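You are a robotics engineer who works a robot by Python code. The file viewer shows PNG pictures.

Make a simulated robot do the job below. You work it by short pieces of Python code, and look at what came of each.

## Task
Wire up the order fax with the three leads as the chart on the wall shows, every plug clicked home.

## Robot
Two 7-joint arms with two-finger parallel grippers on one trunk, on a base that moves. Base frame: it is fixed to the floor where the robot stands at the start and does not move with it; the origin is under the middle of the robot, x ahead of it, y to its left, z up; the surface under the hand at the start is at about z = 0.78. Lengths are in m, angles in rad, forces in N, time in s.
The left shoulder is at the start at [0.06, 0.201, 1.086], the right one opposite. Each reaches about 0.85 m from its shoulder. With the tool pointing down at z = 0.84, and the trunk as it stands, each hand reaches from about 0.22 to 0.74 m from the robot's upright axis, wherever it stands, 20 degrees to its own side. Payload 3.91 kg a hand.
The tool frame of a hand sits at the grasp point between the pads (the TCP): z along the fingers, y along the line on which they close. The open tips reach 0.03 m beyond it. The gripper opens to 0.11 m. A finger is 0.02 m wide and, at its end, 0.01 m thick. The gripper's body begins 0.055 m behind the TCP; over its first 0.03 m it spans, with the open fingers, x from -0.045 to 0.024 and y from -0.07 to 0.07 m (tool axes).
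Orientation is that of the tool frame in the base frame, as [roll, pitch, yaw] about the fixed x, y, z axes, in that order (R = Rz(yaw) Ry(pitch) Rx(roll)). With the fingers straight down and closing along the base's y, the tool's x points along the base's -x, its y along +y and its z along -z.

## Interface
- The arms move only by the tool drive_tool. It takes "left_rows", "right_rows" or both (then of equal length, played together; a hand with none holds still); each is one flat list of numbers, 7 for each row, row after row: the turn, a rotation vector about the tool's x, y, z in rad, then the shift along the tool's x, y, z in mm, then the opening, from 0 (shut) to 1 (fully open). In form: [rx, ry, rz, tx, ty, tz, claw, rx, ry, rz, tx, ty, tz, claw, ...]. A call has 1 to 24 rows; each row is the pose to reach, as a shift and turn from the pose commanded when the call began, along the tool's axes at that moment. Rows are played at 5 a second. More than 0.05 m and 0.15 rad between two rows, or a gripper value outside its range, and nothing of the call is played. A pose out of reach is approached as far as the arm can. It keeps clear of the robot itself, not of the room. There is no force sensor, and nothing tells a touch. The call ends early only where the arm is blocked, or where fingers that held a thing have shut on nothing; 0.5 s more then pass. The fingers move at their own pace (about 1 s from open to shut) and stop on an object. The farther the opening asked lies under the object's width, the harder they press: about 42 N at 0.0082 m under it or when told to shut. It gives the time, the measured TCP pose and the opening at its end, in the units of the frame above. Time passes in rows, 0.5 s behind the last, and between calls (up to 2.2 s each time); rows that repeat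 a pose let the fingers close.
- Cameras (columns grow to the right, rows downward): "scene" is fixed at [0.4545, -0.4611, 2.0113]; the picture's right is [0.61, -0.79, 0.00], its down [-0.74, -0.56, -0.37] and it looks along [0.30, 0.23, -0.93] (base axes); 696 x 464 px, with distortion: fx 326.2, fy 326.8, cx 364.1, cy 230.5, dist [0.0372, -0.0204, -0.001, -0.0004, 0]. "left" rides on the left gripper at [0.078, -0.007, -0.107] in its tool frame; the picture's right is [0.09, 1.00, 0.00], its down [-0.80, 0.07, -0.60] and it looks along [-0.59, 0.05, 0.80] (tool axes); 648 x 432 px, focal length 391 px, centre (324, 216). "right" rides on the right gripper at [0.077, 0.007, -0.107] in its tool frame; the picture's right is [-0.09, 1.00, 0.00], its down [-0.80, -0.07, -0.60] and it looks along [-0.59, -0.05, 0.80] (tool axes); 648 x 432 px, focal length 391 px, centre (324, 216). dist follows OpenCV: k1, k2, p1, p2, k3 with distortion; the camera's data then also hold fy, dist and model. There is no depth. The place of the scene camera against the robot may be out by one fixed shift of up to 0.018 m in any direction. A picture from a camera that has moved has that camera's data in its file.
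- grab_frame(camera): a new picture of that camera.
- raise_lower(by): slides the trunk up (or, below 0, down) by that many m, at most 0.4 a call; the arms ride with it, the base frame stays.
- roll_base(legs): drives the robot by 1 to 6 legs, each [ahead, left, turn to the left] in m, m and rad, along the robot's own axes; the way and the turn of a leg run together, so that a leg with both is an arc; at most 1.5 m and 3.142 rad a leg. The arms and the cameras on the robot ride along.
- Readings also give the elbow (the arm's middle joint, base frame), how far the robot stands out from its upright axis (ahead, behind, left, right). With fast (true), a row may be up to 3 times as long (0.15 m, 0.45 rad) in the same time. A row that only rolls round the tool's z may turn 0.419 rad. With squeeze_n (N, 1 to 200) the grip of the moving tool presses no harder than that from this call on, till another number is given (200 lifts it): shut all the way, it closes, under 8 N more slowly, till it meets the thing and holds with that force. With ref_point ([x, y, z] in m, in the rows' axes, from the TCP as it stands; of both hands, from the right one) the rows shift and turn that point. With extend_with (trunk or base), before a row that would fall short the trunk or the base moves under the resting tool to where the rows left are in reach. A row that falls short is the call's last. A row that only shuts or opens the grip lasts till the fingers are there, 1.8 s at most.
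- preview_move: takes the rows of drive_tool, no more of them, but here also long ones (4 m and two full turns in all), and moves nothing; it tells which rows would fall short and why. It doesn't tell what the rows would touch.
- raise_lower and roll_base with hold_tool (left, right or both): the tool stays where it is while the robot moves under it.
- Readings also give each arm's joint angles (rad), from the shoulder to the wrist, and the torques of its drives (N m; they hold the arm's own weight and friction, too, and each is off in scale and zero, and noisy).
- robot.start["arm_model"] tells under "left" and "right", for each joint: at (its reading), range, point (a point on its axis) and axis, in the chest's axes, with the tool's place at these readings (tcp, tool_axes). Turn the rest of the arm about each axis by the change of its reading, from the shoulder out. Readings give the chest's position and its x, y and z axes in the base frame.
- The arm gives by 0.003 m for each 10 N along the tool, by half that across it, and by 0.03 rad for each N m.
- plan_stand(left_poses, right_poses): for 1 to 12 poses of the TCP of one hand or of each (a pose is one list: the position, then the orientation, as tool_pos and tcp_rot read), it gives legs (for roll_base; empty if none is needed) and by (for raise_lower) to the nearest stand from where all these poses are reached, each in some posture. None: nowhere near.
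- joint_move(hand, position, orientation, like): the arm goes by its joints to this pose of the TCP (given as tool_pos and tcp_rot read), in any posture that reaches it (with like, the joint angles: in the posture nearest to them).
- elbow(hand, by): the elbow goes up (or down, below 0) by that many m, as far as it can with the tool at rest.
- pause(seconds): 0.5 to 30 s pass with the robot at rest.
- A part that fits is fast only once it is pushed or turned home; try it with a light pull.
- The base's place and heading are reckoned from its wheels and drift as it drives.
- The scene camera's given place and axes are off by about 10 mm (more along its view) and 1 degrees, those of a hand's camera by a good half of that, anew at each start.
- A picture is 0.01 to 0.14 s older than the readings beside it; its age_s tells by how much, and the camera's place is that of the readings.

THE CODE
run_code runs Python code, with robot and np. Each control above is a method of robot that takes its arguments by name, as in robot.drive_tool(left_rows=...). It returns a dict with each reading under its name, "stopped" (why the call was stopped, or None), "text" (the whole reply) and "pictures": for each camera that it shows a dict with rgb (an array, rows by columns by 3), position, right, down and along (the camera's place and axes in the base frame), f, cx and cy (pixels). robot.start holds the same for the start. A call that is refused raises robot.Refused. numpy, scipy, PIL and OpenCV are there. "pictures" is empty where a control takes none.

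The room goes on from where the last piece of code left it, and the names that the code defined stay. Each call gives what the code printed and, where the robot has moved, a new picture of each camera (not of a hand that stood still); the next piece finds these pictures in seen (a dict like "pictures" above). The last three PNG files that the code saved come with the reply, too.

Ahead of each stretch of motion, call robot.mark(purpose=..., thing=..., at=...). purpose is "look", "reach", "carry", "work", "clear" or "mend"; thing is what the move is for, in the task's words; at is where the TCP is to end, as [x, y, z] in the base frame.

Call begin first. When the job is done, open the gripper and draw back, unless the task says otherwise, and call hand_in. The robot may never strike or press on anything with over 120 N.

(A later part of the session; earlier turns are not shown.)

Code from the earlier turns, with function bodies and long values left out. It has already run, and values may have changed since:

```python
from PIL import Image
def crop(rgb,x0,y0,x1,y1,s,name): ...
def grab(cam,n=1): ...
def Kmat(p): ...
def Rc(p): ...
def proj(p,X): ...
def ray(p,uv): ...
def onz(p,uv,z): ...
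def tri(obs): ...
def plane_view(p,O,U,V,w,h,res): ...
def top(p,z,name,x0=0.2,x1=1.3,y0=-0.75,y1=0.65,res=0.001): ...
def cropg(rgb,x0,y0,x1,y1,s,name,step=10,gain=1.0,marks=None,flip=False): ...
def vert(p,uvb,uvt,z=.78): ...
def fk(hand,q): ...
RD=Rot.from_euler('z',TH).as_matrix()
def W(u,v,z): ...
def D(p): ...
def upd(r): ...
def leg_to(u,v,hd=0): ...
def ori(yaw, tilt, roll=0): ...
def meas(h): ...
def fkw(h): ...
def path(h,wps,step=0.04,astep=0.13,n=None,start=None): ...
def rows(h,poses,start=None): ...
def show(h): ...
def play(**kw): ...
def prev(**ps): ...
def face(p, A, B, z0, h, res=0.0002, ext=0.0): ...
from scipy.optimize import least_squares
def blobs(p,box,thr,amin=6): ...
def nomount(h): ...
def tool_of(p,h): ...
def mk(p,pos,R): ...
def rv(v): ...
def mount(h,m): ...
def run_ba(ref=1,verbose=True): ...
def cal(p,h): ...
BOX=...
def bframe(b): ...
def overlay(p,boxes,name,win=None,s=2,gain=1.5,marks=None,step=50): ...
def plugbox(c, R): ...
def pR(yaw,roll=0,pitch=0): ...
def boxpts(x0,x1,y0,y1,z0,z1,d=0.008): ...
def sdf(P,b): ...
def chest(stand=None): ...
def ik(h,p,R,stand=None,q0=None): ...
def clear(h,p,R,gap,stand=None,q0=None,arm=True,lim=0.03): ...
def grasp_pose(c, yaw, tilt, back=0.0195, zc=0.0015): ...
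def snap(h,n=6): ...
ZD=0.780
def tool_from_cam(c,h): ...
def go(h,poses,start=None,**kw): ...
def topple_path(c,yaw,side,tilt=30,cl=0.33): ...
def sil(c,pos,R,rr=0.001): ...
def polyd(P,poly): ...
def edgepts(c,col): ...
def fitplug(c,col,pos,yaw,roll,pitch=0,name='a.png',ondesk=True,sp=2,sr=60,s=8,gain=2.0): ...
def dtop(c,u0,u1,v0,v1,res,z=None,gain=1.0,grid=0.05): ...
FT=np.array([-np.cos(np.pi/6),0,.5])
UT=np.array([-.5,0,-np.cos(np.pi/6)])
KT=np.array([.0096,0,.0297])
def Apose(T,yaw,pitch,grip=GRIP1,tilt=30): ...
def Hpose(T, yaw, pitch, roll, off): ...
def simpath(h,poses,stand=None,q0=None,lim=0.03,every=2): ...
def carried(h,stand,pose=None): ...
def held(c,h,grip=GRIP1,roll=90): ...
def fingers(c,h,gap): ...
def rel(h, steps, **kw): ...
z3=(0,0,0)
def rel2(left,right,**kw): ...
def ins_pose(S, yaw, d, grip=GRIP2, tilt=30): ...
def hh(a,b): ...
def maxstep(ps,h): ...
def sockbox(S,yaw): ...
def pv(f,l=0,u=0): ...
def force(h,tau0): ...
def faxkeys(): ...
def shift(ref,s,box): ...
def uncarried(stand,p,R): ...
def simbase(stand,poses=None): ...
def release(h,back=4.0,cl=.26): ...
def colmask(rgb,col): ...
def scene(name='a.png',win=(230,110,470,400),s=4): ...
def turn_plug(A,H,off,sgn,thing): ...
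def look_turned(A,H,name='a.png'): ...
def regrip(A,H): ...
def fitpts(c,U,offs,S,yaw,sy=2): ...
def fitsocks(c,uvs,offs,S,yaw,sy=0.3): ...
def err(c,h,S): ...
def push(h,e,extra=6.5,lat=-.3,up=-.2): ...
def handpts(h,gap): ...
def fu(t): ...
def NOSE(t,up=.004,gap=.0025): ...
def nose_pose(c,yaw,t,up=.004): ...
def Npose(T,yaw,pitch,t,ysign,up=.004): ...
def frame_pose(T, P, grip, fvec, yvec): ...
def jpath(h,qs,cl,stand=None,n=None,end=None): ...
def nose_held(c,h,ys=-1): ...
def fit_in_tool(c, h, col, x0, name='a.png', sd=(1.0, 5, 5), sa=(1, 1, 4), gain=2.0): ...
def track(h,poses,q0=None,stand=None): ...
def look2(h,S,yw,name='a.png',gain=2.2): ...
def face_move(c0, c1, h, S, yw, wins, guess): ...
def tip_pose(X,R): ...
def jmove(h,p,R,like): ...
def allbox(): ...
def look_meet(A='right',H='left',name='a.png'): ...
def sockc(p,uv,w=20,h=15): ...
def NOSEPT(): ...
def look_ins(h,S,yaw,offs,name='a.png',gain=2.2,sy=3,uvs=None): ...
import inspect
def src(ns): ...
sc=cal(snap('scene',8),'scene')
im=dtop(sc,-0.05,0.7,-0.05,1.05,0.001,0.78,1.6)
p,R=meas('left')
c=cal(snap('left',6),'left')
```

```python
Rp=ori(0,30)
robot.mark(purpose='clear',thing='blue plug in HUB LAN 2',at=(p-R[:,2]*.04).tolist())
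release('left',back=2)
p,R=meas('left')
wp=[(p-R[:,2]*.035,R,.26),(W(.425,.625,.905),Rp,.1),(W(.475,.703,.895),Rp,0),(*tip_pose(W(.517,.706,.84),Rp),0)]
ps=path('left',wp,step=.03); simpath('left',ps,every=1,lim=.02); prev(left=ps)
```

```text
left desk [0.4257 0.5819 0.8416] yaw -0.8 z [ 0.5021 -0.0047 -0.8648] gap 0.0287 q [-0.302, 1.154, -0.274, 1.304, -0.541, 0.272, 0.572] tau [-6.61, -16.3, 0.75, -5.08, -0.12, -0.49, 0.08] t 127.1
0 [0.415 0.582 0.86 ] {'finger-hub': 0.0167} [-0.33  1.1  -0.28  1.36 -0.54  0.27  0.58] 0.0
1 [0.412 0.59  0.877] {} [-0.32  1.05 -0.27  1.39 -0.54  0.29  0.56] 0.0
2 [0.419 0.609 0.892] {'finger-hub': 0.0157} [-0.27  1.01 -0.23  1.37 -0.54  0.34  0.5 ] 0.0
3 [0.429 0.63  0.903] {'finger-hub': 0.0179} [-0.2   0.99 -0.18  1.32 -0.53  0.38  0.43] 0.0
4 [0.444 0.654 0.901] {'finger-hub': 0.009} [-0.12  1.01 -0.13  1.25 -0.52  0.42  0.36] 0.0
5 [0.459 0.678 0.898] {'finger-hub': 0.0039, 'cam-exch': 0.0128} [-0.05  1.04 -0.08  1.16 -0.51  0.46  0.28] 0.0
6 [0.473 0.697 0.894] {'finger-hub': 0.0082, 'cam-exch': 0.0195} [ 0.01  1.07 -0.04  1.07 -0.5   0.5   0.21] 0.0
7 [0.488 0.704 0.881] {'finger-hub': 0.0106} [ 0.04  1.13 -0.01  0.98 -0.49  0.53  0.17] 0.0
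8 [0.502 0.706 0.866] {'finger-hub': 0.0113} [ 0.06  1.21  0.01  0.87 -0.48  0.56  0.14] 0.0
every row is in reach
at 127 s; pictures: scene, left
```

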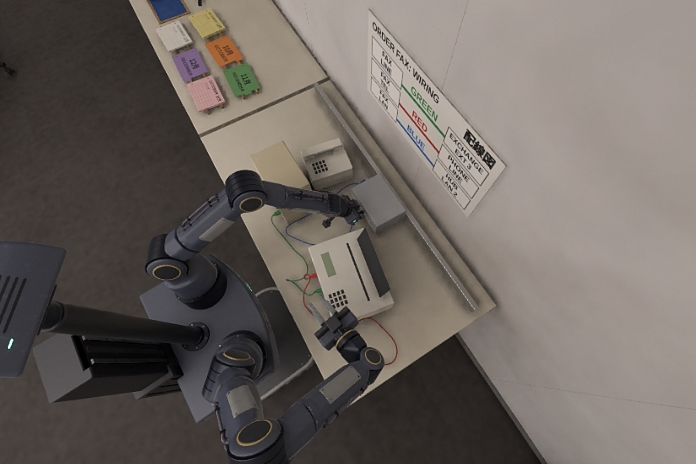

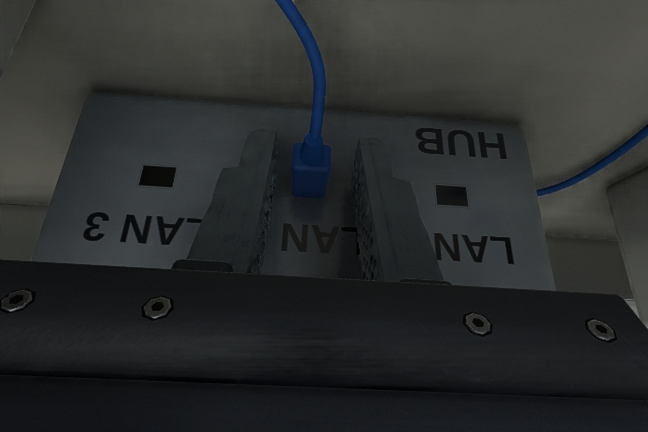

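```python
wp=[(p-R[:,2]*.04,R,.26),(W(.43,.62,.915),Rp,.1),(W(.485,.70,.91),Rp,0),(*tip_pose(W(.517,.706,.84),Rp),0)]
ps=path('left',wp,step=.032); simpath('left',ps,every=1,lim=.02)
robot.mark(purpose='reach',thing='hub',at=ps[-1][0].tolist())
go('left',ps)
cB=cal(snap('left',8),'left'); overlay(cB,[bframe(b) for k,b in allbox().items() if k in('hub','phone')],'a.png',None,2,1.8)
```

```text
0 [0.414 0.582 0.862] {'finger-hub': 0.0177} [-0.33  1.09 -0.28  1.37 -0.54  0.27  0.58] 0.0
1 [0.41  0.589 0.881] {} [-0.32  1.04 -0.27  1.39 -0.54  0.3   0.56] 0.0
2 [0.421 0.605 0.9  ] {'finger-hub': 0.0193} [-0.27  1.   -0.22  1.36 -0.53  0.36  0.5 ] 0.0
3 [0.434 0.626 0.913] {} [-0.21  0.99 -0.17  1.29 -0.52  0.42  0.42] 0.0
4 [0.452 0.652 0.913] {'finger-hub': 0.0186} [-0.12  1.01 -0.12  1.21 -0.5   0.46  0.34] 0.0
5 [0.469 0.676 0.911] {'finger-hub': 0.0171} [-0.05  1.04 -0.07  1.11 -0.49  0.51  0.25] 0.0
6 [0.484 0.696 0.906] {'finger-hub': 0.014} [ 0.    1.08 -0.03  1.01 -0.47  0.55  0.18] 0.0
7 [0.494 0.703 0.887] {'finger-hub': 0.0133} [ 0.03  1.14 -0.02  0.94 -0.47  0.56  0.15] 0.0
8 [0.502 0.706 0.866] {'finger-hub': 0.0113} [ 0.05  1.21 -0.01  0.87 -0.47  0.56  0.13] 0.0
left desk [0.502  0.7055 0.8648] yaw 0.3 z [ 0.5003  0.0011 -0.8658] gap 0.0001 q [0.059, 1.204, 0.012, 0.881, -0.504, 0.552, 0.161] tau [-7.34, -18.63, 1.98, -5.65, -0.17, -0.69, 0.07] t 129.4
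at 129 s; pictures: scene, left, a.png
```

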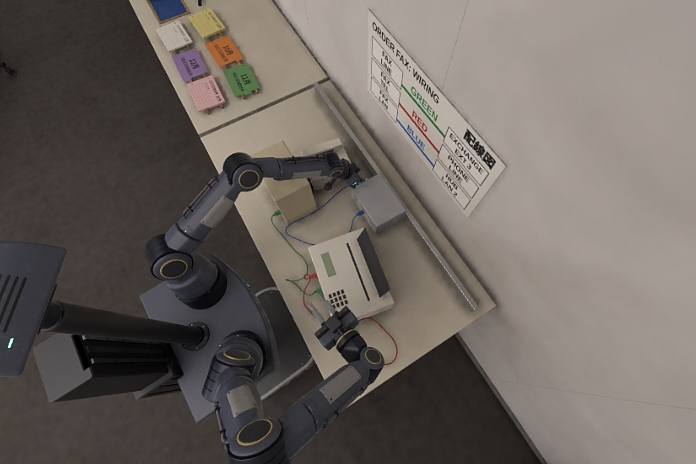

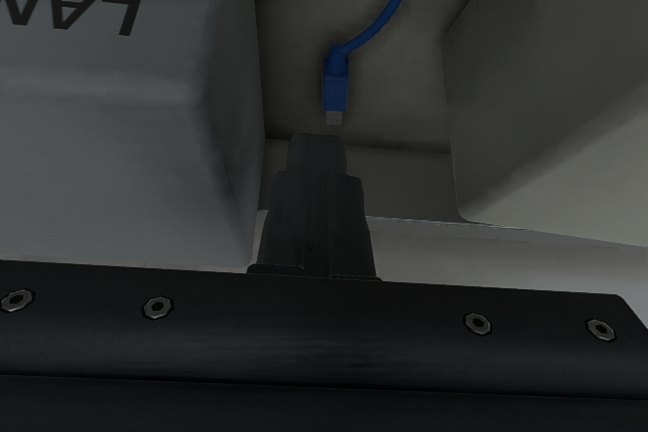

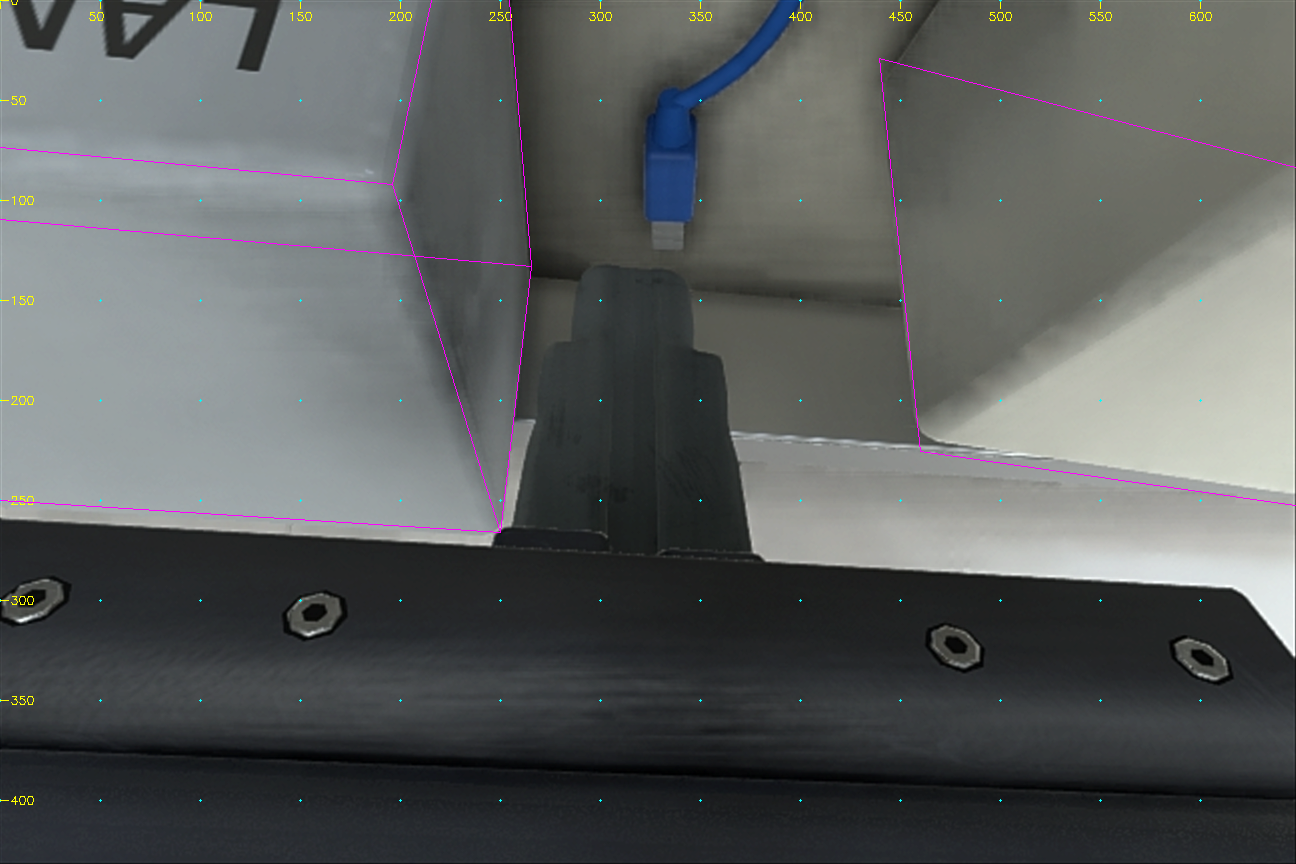

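```python
B1,aB1=fitplug(cB,'blue',W(.548,.715,ZD+.0069),3.6,90,name='b.png')
sc=cal(snap('scene',8),'scene')
Image.fromarray(dtop(sc,0.05,0.65,0.3,1.0,0.0006,0.80,1.6)).save('a.png')
```

```text
plug u,v,z,yaw,roll,pitch [541.3 714.9 792.2   4.9  89.6   0.3] rms 0.33 205
at 129 s; pictures: b.png, a.png
```

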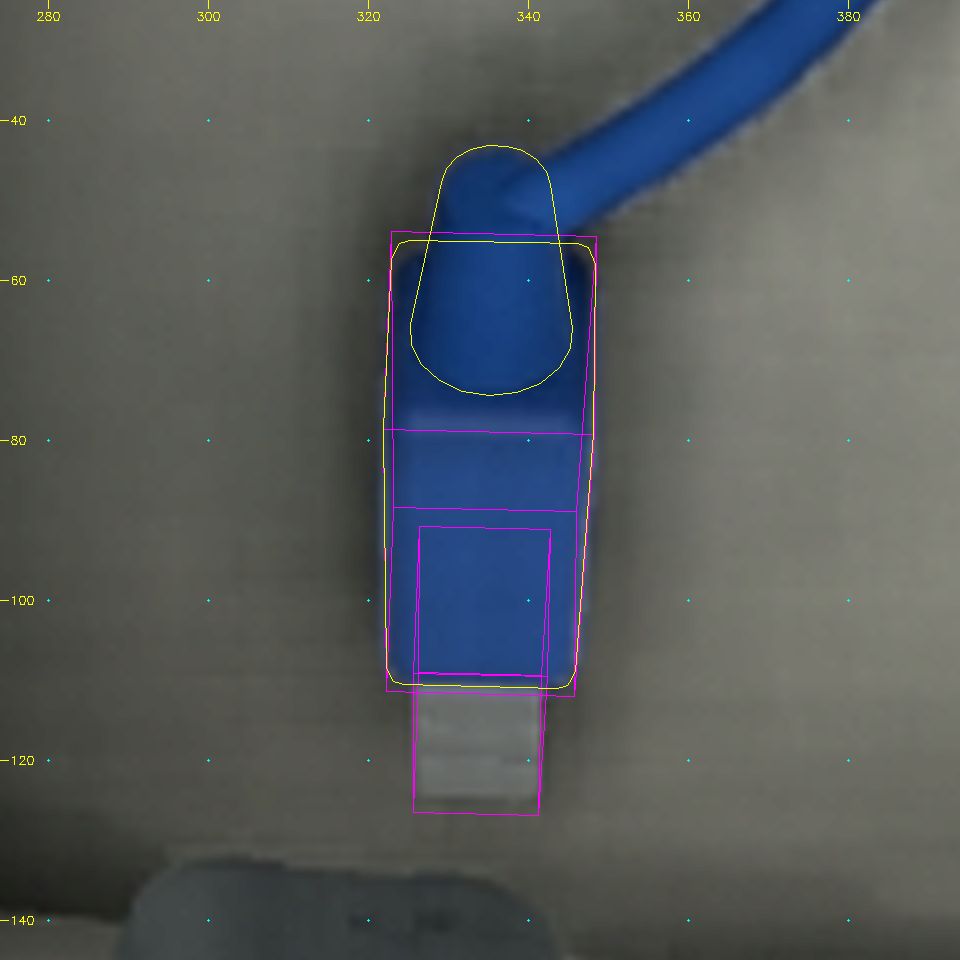

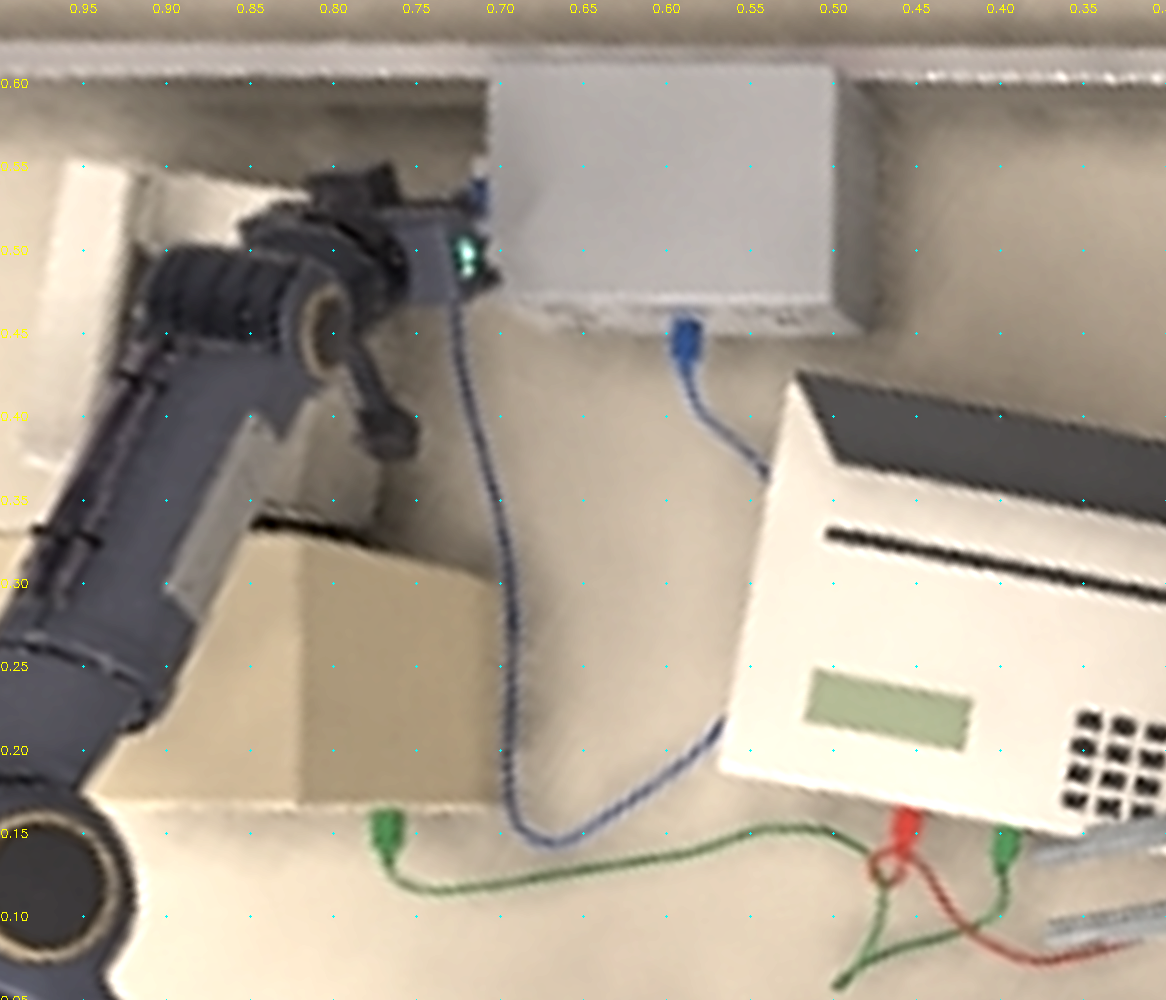

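```python
wp=[(*tip_pose(W(.522,.699,.833),Rp),0),(*tip_pose(W(.522,.604,.833),Rp),0)]
ps=path('left',wp,step=.016); print(len(ps)); simpath('left',ps,every=4,lim=.02)
robot.mark(purpose='work',thing='hub: slide it back to its place',at=ps[-1][0].tolist())
go('left',ps)
cB2=cal(snap('left',8),'left'); BOX['hub']=[.4555,.489,-.5,.135,.2,.78,.8634]
overlay(cB2,[bframe(b) for k,b in allbox().items() if k in('hub','phone')],'a.png',None,2,1.8)
sc=cal(snap('scene',8),'scene')
Image.fromarray(dtop(sc,0.05,0.65,0.3,1.0,0.0006,0.8634,1.6)).save('b.png')
```

```text
8
3 [0.507 0.657 0.859] {'finger-hub': -0.0318} [-0.03  1.26 -0.03  0.85 -0.51  0.56  0.25] 0.0
7 [0.507 0.604 0.859] {'finger-hub': -0.0357} [-0.13  1.3  -0.07  0.83 -0.52  0.57  0.36] 0.0
left desk [0.5075 0.6063 0.8595] yaw -0.2 z [ 0.4986 -0.0002 -0.8668] gap 0.0001 q [-0.133, 1.29, -0.077, 0.841, -0.513, 0.564, 0.349] tau [-9.8, -17.05, 3.07, -6.08, 0.26, -0.84, 0.1] t 131.3
at 131 s; pictures: scene, left, a.png, b.png
```

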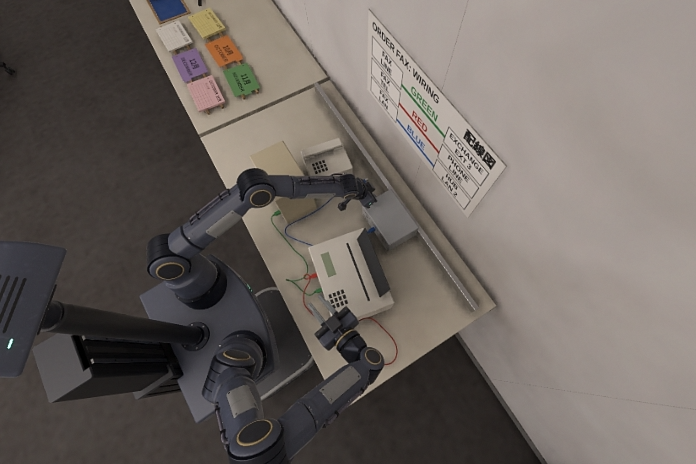

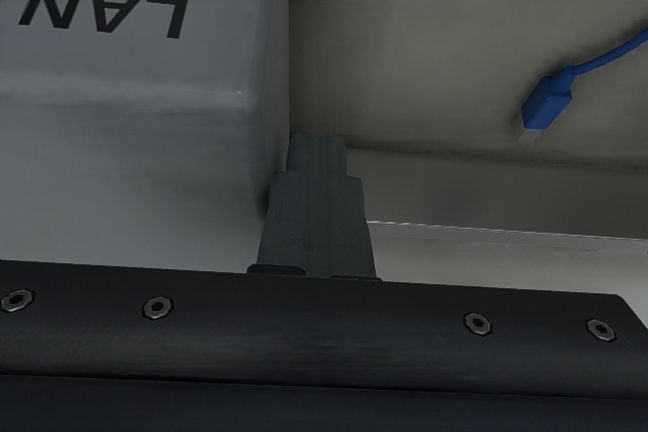

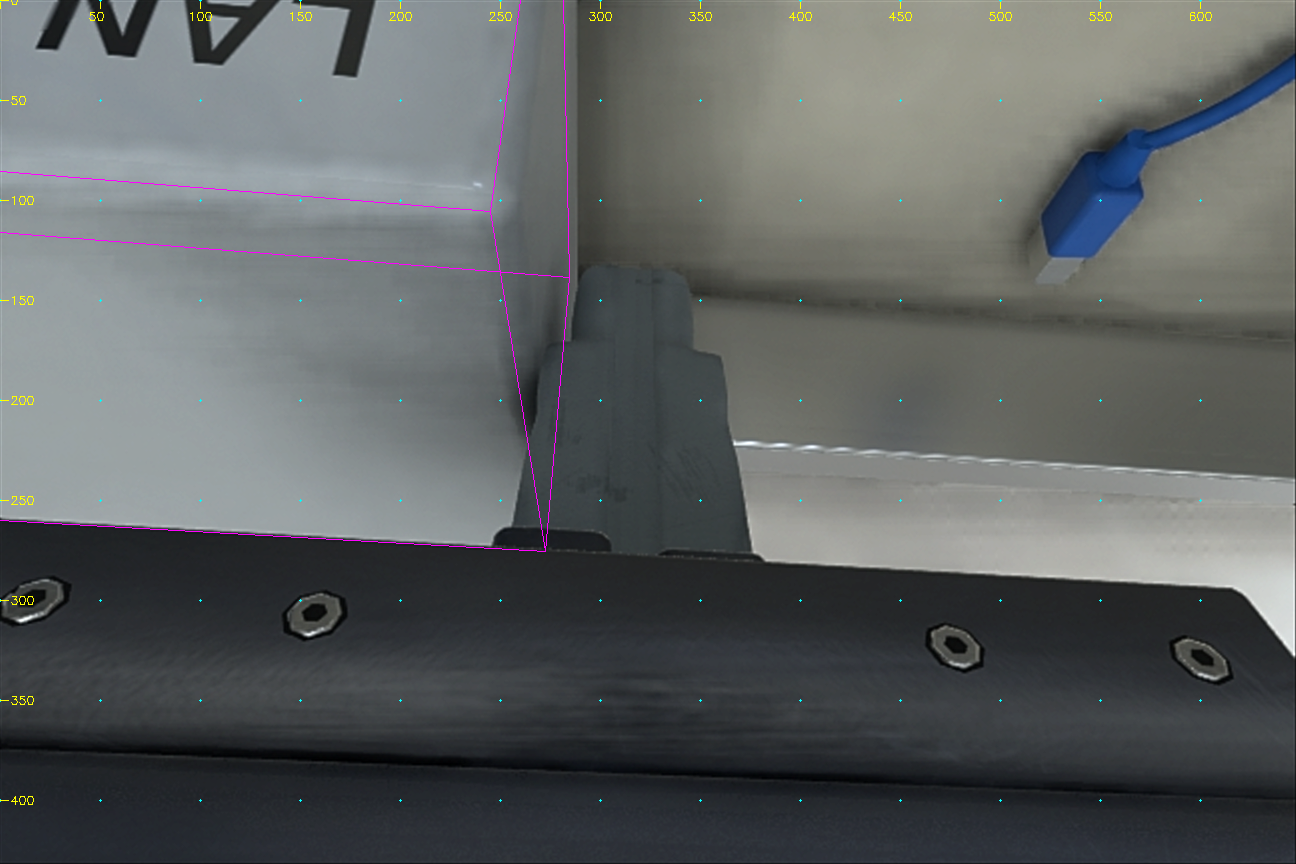

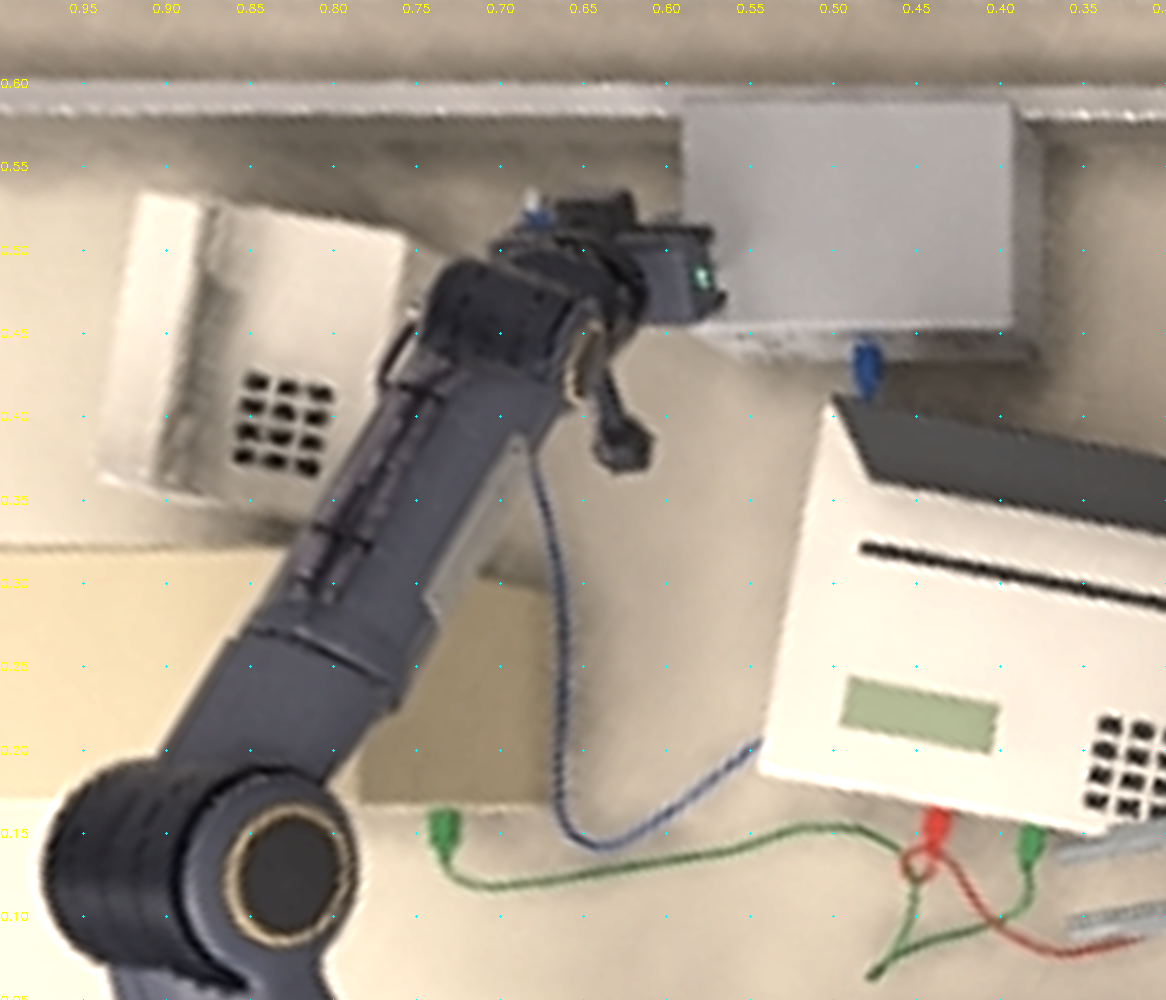

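```python
BOX['hub']=[.456,.491,0,.135,.2,.78,.8634]
def fitplug2(cs,col,pos,yaw,roll,pitch=0):
    Ps=[edgepts(c,col) for c in cs]; x=np.r_[D(pos)*1000,yaw,roll,pitch]
    def dist(c,x,P):
        A,B=sil(c,W(*(x[:3]/1000)),pR(*x[3:])); return np.minimum(polyd(P,A),polyd(P,B))-.3
    for thr in (7,3,1.5):
        Qs=[P[np.abs(dist(c,x,P))<thr] for c,P in zip(cs,Ps)]
        x=least_squares(lambda x:np.r_[np.concatenate([dist(c,x,Q) for c,Q in zip(cs,Qs)]),(x[5]-pitch)/2*np.ones(4),(x[4]-roll)/20*np.ones(4)],x,loss='cauchy',f_scale=thr/3).x
    print(np.round(x,1),[(np.std(dist(c,x,Q)).round(2),len(Q)) for c,Q in zip(cs,Qs)]); pos=W(*(x[:3]/1000)); ims=[]
    for c in cs:
        u,v=proj(c,pos-pR(*x[3:])[:,0]*.01).astype(int); ims.append(overlay(c,plugbox(pos,pR(*x[3:])),None,(u-55,v-55,u+55,v+55),6,2,step=20))
    Image.fromarray(np.hstack(ims)).save('a.png'); return pos,x[3:]
B1,aB1=fitplug2([cB,cB2],'blue',W(.546,.715,ZD+.0069),4.5,90)
for yw,off,rl in ((5,0,0),(12,.008,0),(12,.012,0),(15,.008,0),(12,.006,5),(8,.004,8),(20,.004,0)):
    c_=B1-pR(yw)[:,1]*off; a,Rg=grasp_pose(c_,yw,30,.0205,.0025)
    Q=rv(pR(yw)[:,0]*np.radians(rl)); a=c_+Q@(a-c_); Rg=Q@Rg
    print(yw,off,rl,clear('left',a,Rg,.022+2*off,lim=.025))
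```

```text
[549.2 715.  785.8   2.8  86.9  -4. ] [(np.float64(0.48), 202), (np.float64(0.59), 213)]
5 0 0 ({'finger-phone': 0.0167, 'finger-desk': 0.002, 'body-phone': -0.0077, 'fore-exch': -0.0043}, array([ 0.07,  1.39, -0.02,  0.65, -0.48,  0.58,  0.21]), 0.0)
12 0.008 0 ({'finger-phone': 0.0212, 'finger-desk': 0.002, 'body-phone': 0.0017, 'fore-exch': 0.0015}, array([ 0.01,  1.42, -0.11,  0.63, -0.49,  0.6 ,  0.4 ]), 0.0)
12 0.012 0 ({'finger-phone': 0.0212, 'finger-desk': 0.002, 'body-phone': 0.0054, 'fore-exch': 0.003}, array([ 0.  ,  1.43, -0.12,  0.62, -0.49,  0.61,  0.41]), 0.0)
15 0.008 0 ({'finger-phone': 0.023, 'finger-desk': 0.002, 'body-phone': 0.0046, 'fore-exch': 0.0048}, array([-0.01,  1.43, -0.14,  0.61, -0.49,  0.62,  0.48]), 0.0)
12 0.006 5 ({'finger-phone': 0.0228, 'finger-desk': -0.0003, 'body-phone': 0.0084, 'fore-exch': 0.0095}, array([-0.03,  1.45, -0.18,  0.6 , -0.53,  0.64,  0.45]), 0.0)
8 0.004 8 ({'finger-phone': 0.022, 'finger-desk': -0.0014, 'body-phone': 0.0079, 'fore-exch': 0.0089}, array([-0.04,  1.44, -0.18,  0.62, -0.55,  0.63,  0.39]), 0.0)
20 0.004 0 ({'finger-desk': 0.002, 'body-phone': 0.0051, 'fore-exch': 0.009}, array([-0.03,  1.45, -0.19,  0.58, -0.49,  0.65,  0.59]), 0.0)
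at 131 s; pictures: a.png
```

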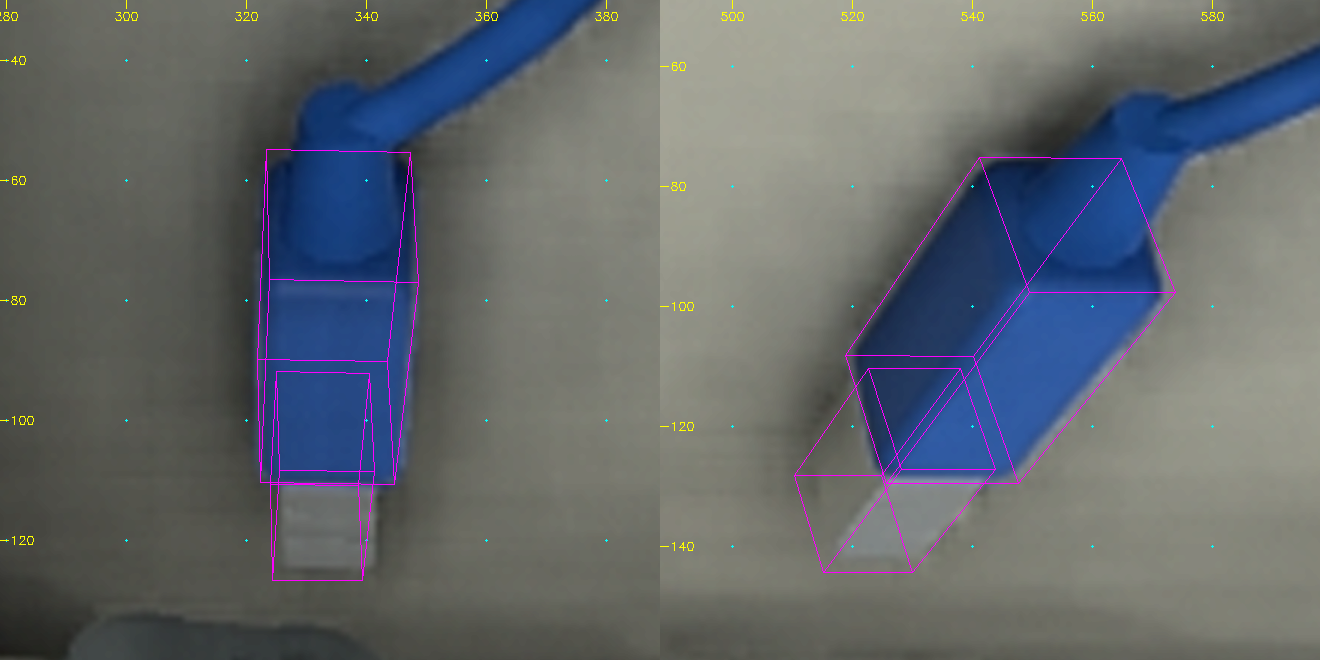

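```python
B1=W(.548,.715,ZD+.0069); yw=12; off=.018
c_=B1-pR(3.6)[:,0]*.011+pR(yw)[:,0]*.011-pR(yw)[:,1]*off
a,Rg=grasp_pose(c_,yw,30,.0205,.0025); p,R=meas('left')
wp=[(W(.509,.64,.858),ori(4,30),.3),(a-Rg[:,2]*.035,Rg,.565),(a-Rg[:,2]*.02,Rg,.565),(a,Rg,.565)]
ps=path('left',wp,step=.02); simpath('left',ps,every=1,lim=.02); prev(left=ps)
robot.mark(purpose='reach',thing='blue lead, free plug',at=a.tolist())
go('left',ps)
c=cal(snap('left',6),'left'); overlay(c,plugbox(B1,pR(3.6,90))+plugbox(*held(c,'left')),'a.png',(180,80,480,280),4,2.0)
```

```text
0 [0.508 0.621 0.859] {'finger-hub': 0.0066} [-0.11  1.29 -0.08  0.83 -0.51  0.57  0.36] 0.0
1 [0.509 0.638 0.858] {'finger-hub': 0.0145} [-0.1   1.29 -0.09  0.83 -0.51  0.57  0.37] 0.0
2 [0.509 0.656 0.853] {} [-0.08  1.29 -0.11  0.82 -0.5   0.56  0.41] 0.0
3 [0.508 0.675 0.848] {} [-0.06  1.29 -0.14  0.82 -0.5   0.56  0.44] 0.0
4 [0.51  0.689 0.84 ] {'finger-phone': 0.0187} [-0.05  1.32 -0.15  0.79 -0.49  0.56  0.46] 0.0
5 [0.518 0.692 0.826] {'finger-phone': 0.0173, 'finger-desk': 0.015, 'body-phone': 0.0176, 'fore-exch': 0.0154} [-0.03  1.37 -0.14  0.71 -0.49  0.58  0.44] 0.0
6 [0.525 0.693 0.813] {'finger-phone': 0.0173, 'finger-desk': 0.002, 'body-phone': 0.0085, 'fore-exch': 0.0051} [-0.01  1.43 -0.13  0.62 -0.48  0.6   0.42] 0.0
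every row is in reach
left desk [0.5274 0.6914 0.8118] yaw 12.0 z [ 0.4884  0.1006 -0.8668] gap 0.0622 q [-0.016, 1.421, -0.134, 0.635, -0.471, 0.599, 0.417] tau [-7.41, -19.5, 0.89, -6.08, -0.17, -0.66, 0.08] t 133.1
at 133 s; pictures: scene, left, a.png
```

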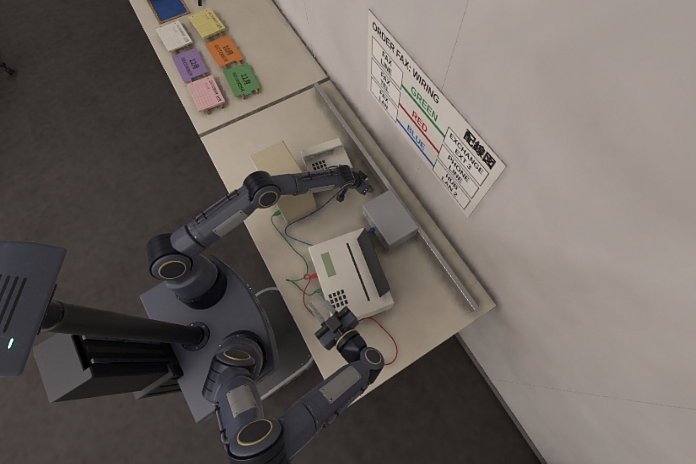

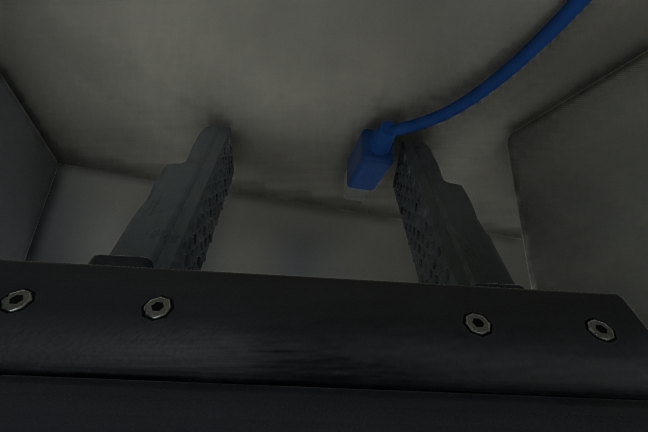

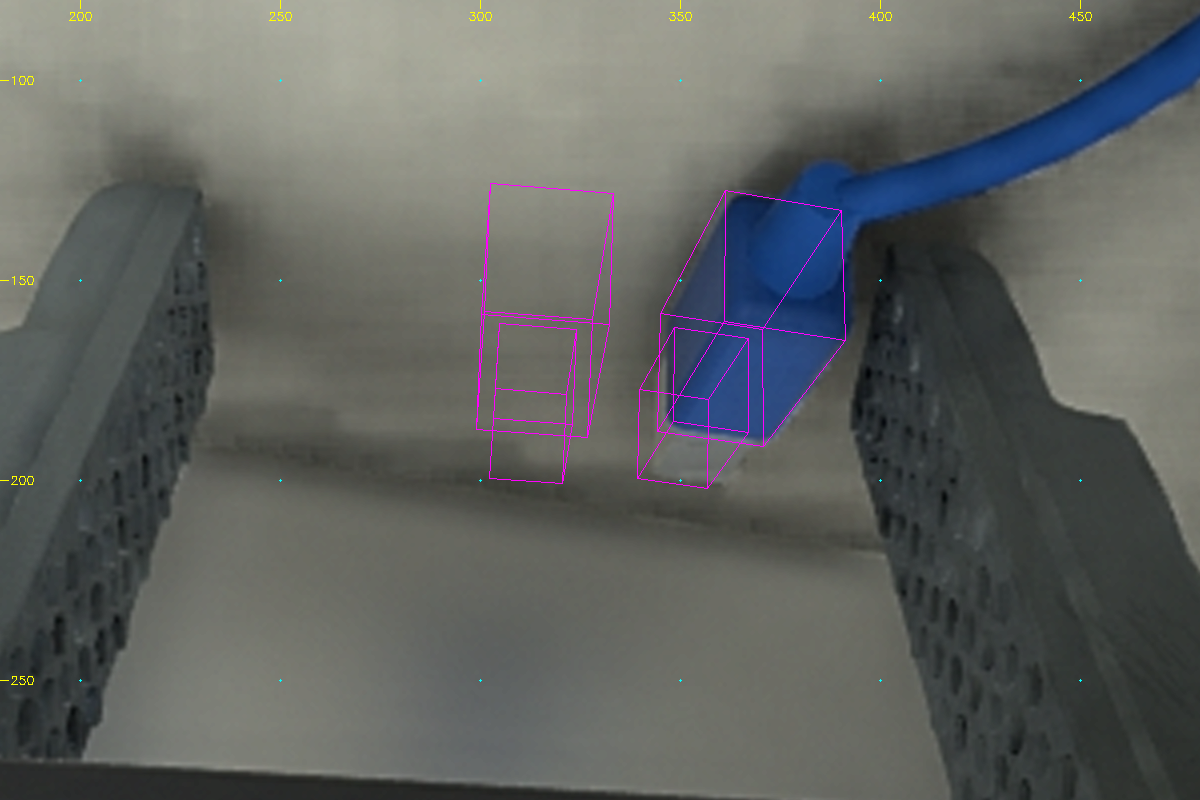

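```python
rel('left',[(z3,pv(-.8),.42),(z3,pv(-1.4),.28),(z3,pv(-1.6),.14),(z3,pv(-1.6),0)])
c=cal(snap('left',6),'left'); overlay(c,plugbox(*held(c,'left')),'a.png',(260,100,380,230),7,2.2,step=10)
GRIP2=KT+FT*0.020+UT*0.0094
```

```text
left desk [0.5258 0.6922 0.814 ] yaw 12.0 z [ 0.4903  0.1    -0.8658] gap 0.0108 q [-0.016, 1.414, -0.136, 0.653, -0.471, 0.586, 0.422] tau [-7.19, -18.8, 1.36, -6.68, -0.11, -0.51, 0.02] t 135.1
at 135 s; pictures: scene, left, a.png
```

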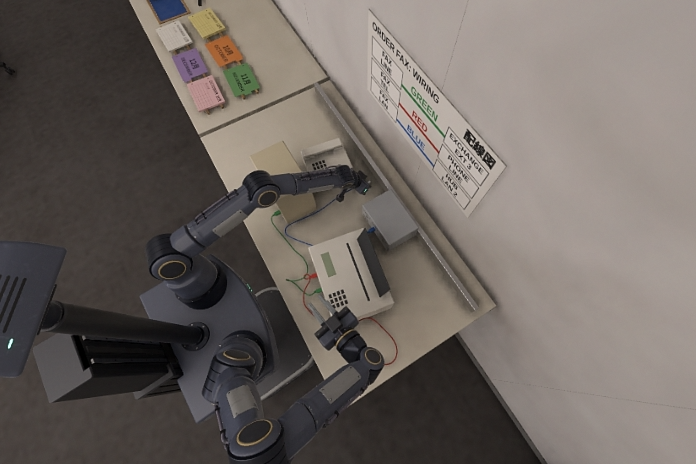

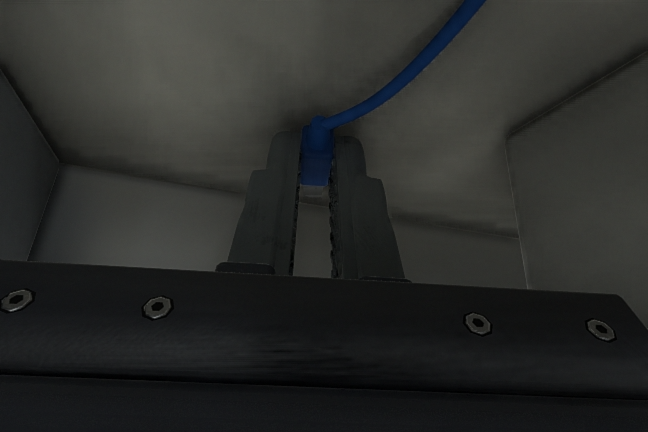

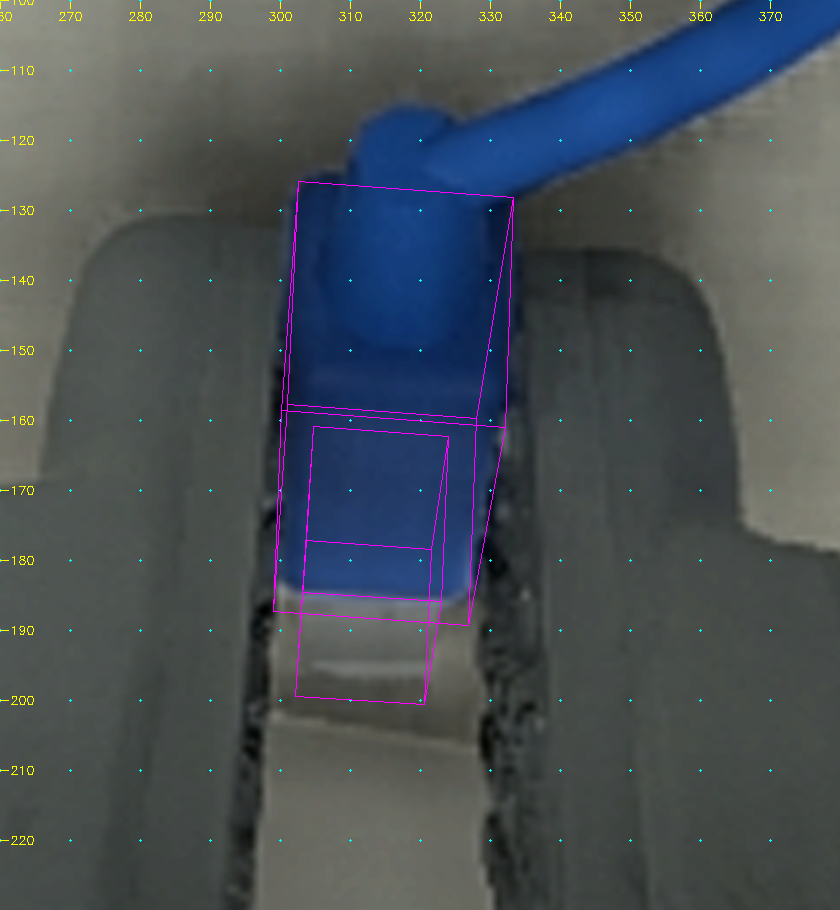

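```python
T=W(.19,.53,1.05); YW=-80; PT_=15
p,R=meas('left'); pa,Ra=Apose(T,YW,PT_); ph,Rh=Hpose(T,YW,PT_,180,.035)
wl=[(p-R[:,2]*.04-RD[:,1]*.008,R,0),(W(.43,.645,.95),ori(-5,33),0),(W(.29,.60,1.04),ori(-45,39),0),(pa,Ra,0)]
psl=path('left',wl); n=len(psl)
pr,Rr=meas('right'); psr=path('right',[(ph-Rh[:,2]*.06,Rh,.24),(ph,Rh,.24)],n=n)
print(n,maxstep(psl,'left'),maxstep(psr,'right'))
simpath('left',psl,every=2); simpath('right',psr,every=4); print([round(hh(a,b),3) for a,b in zip(psl,psr)]); prev(left=psl,right=psr)
```

```text
17 (np.float64(0.0344572604818278), 0.12761607192557842) (np.float64(0.014526285767393732), 0.0007374311320746699)
1 [0.496 0.676 0.862] {} [-0.09  1.22 -0.17  0.93 -0.49  0.52  0.47] 0.0
3 [0.459 0.658 0.911] {} [-0.12  1.02 -0.13  1.2  -0.53  0.43  0.38] 0.0
5 [0.417 0.641 0.959] {'cam-exch': 0.0249} [-0.09  0.83 -0.03  1.42 -0.56  0.38  0.23] 0.0
7 [0.367 0.625 0.99 ] {'cam-exch': 0.0153} [ 0.08  0.67  0.21  1.61 -0.54  0.36 -0.04] 0.0
9 [0.317 0.609 1.023] {} [ 0.32  0.56  0.51  1.75 -0.45  0.43 -0.37] 0.0
11 [0.272 0.593 1.045] {} [ 0.55  0.52  0.79  1.84 -0.33  0.52 -0.67] 0.0
13 [0.234 0.58  1.055] {} [ 0.72  0.54  0.99  1.88 -0.25  0.63 -0.9 ] 0.0
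15 [0.2   0.568 1.063] {} [ 0.82  0.57  1.13  1.91 -0.21  0.73 -1.07] 0.0
16 [0.184 0.562 1.068] {} [ 0.85  0.58  1.19  1.93 -0.19  0.79 -1.13] 0.0
3 [0.153 0.32  1.095] {} [ 0.75  0.42  0.52  1.91  0.7   1.34 -2.22] 0.0
7 [0.182 0.365 1.089] {} [ 0.62  0.53  0.54  1.85  0.71  1.22 -2.16] 0.0
11 [0.207 0.414 1.081] {} [ 0.49  0.63  0.55  1.78  0.72  1.1  -2.11] 0.0
15 [0.203 0.458 1.07 ] {} [ 0.41  0.7   0.57  1.81  0.76  0.97 -2.12] 0.0
16 [0.201 0.468 1.067] {} [ 0.4   0.71  0.58  1.82  0.77  0.94 -2.13] 0.0
[np.float64(0.411), np.float64(0.379), np.float64(0.349), np.float64(0.319), np.float64(0.29), np.float64(0.264), np.float64(0.238), np.float64(0.216), np.float64(0.188), np.float64(0.158), np.float64(0.136), np.float64(0.124), np.float64(0.111), np.float64(0.087), np.float64(0.067), np.float64(0.052), np.float64(0.038)]
every row is in reach
at 135 s; pictures: scene
```

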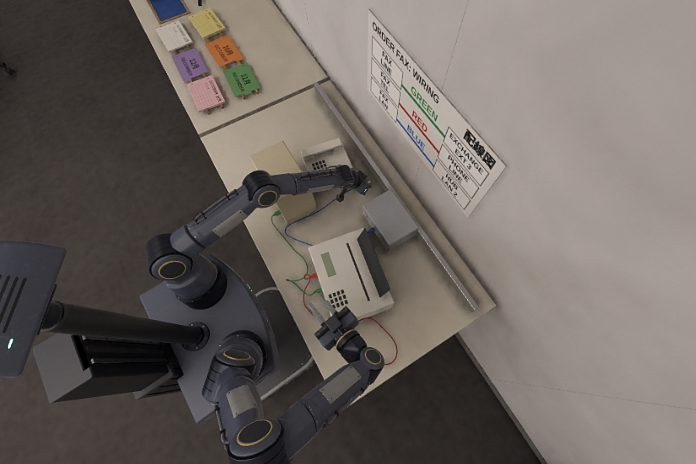

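```python
wl=[(p-R[:,2]*.04-RD[:,1]*.008,R,0),(W(.435,.642,.965),ori(-5,33),0),(W(.30,.60,1.05),ori(-45,40),0),(pa,Ra,0)]
psl=path('left',wl,n=n); print(maxstep(psl,'left'))
robot.mark(purpose='carry',thing='blue lead, free plug',at=pa.tolist())
play(left=psl,right=psr)
ch,ca=look_meet('left','right')
```

```text
(np.float64(0.03523377408905159), 0.12983072805150103)
left desk [0.1809 0.5588 1.0644] yaw -79.6 z [ 0.1303 -0.6962 -0.706 ] gap 0.0107 q [0.86, 0.59, 1.201, 1.95, -0.211, 0.763, -1.112] tau [-3.29, -10.06, 5.18, -3.9, 0.48, -0.42, 0.04] t 139.7
right desk [0.2015 0.4672 1.065 ] yaw 100.3 z [-0.1727  0.9514 -0.2549] gap 0.0245 q [0.412, 0.717, 0.59, 1.819, 0.757, 0.939, -2.129] tau [-4.84, -13.54, 4.96, -3.33, 0.74, 0.66, -0.22] t 139.7
by readings [ 1.6753  2.7006 29.5043]
by joints [ 2.2361  2.4085 29.5155]
at 140 s; pictures: scene, right, left, a.png
```

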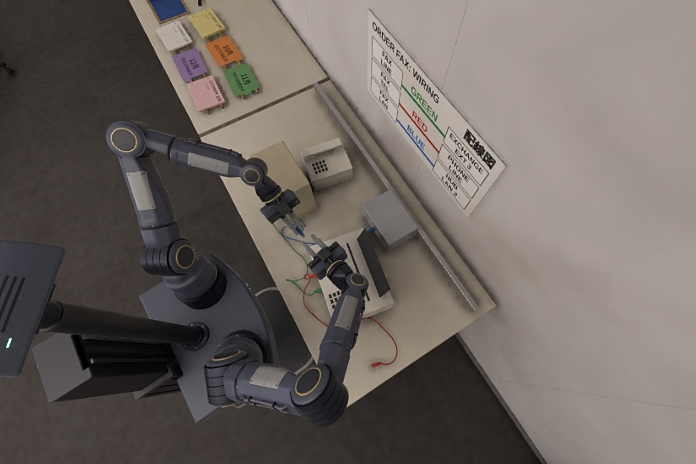

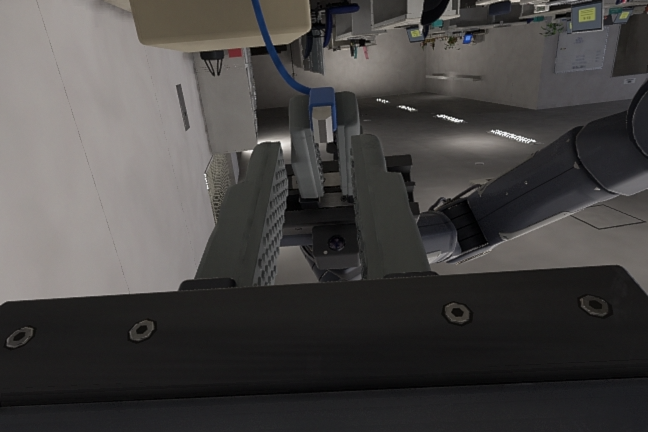

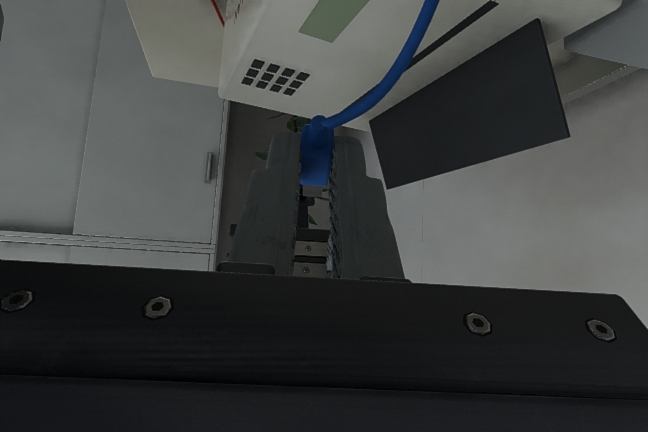

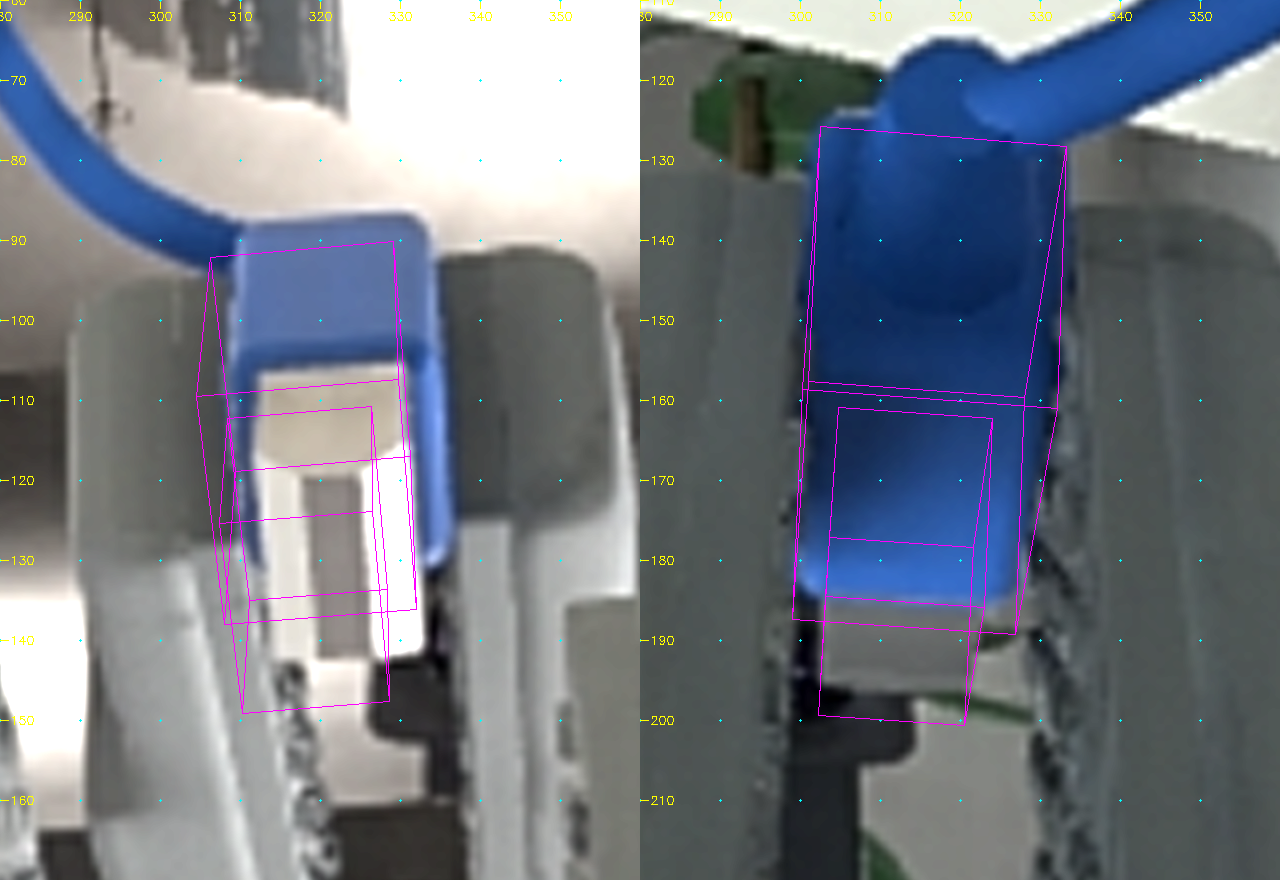

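```python
th,Rh_=tool_from_cam(ch,'right')
def f_(x):
    c0=th+Rh_@(x/1000+[0,0,.0332]); pts=[c0+Rh_@np.array(v) for v in ([.0055,0,-.014],[-.0055,0,-.014],[.0069,0,.022],[.0055,0,0])]
    return np.r_[(proj(ch,pts)-[[321.3,119.5],[322.7,142.3],[321.5,87.0],[321.3,106]]).ravel()/.5,(x-[3,2.5,30.2])/[1.2,1.2,1.0]]
o=least_squares(f_,[3,2,30.]); print(o.x,np.round(o.fun,1))
turn_plug('left','right',o.x,+1,'blue plug')
ch,ca=look_turned('left','right')
```

```text
[ 2.3825  1.9279 31.2442] [-0.5 -0.8  1.4  2.1 -0.7 -1.7 -0.2  0.4 -0.5 -0.5  1. ]
right desk [0.1938 0.4963 1.0558] yaw 100.2 z [-0.1704  0.9497 -0.2627] gap 0.0065 q [0.349, 0.752, 0.586, 1.84, 0.792, 0.853, -2.154] tau [-5.02, -13.29, 5.21, -2.64, 0.56, 0.8, -0.24] t 141.7
left desk [0.181  0.5593 1.0602] yaw -79.7 z [ 0.1284 -0.6965 -0.706 ] gap 0.0288 q [0.857, 0.597, 1.192, 1.953, -0.216, 0.756, -1.114] tau [-3.34, -10.12, 5.17, -3.89, 0.46, -0.39, 0.04] t 143.8
right desk [0.1935 0.4967 1.0554] yaw 9.1 z [-0.1717  0.9504 -0.2592] gap 0.0065 q [0.152, 0.691, 0.312, 1.841, 0.983, 0.977, -0.71] tau [-4.55, -13.32, 4.41, -3.41, 0.63, 0.78, -0.23] t 143.8
at 144 s; pictures: scene, right, left, a.png
```

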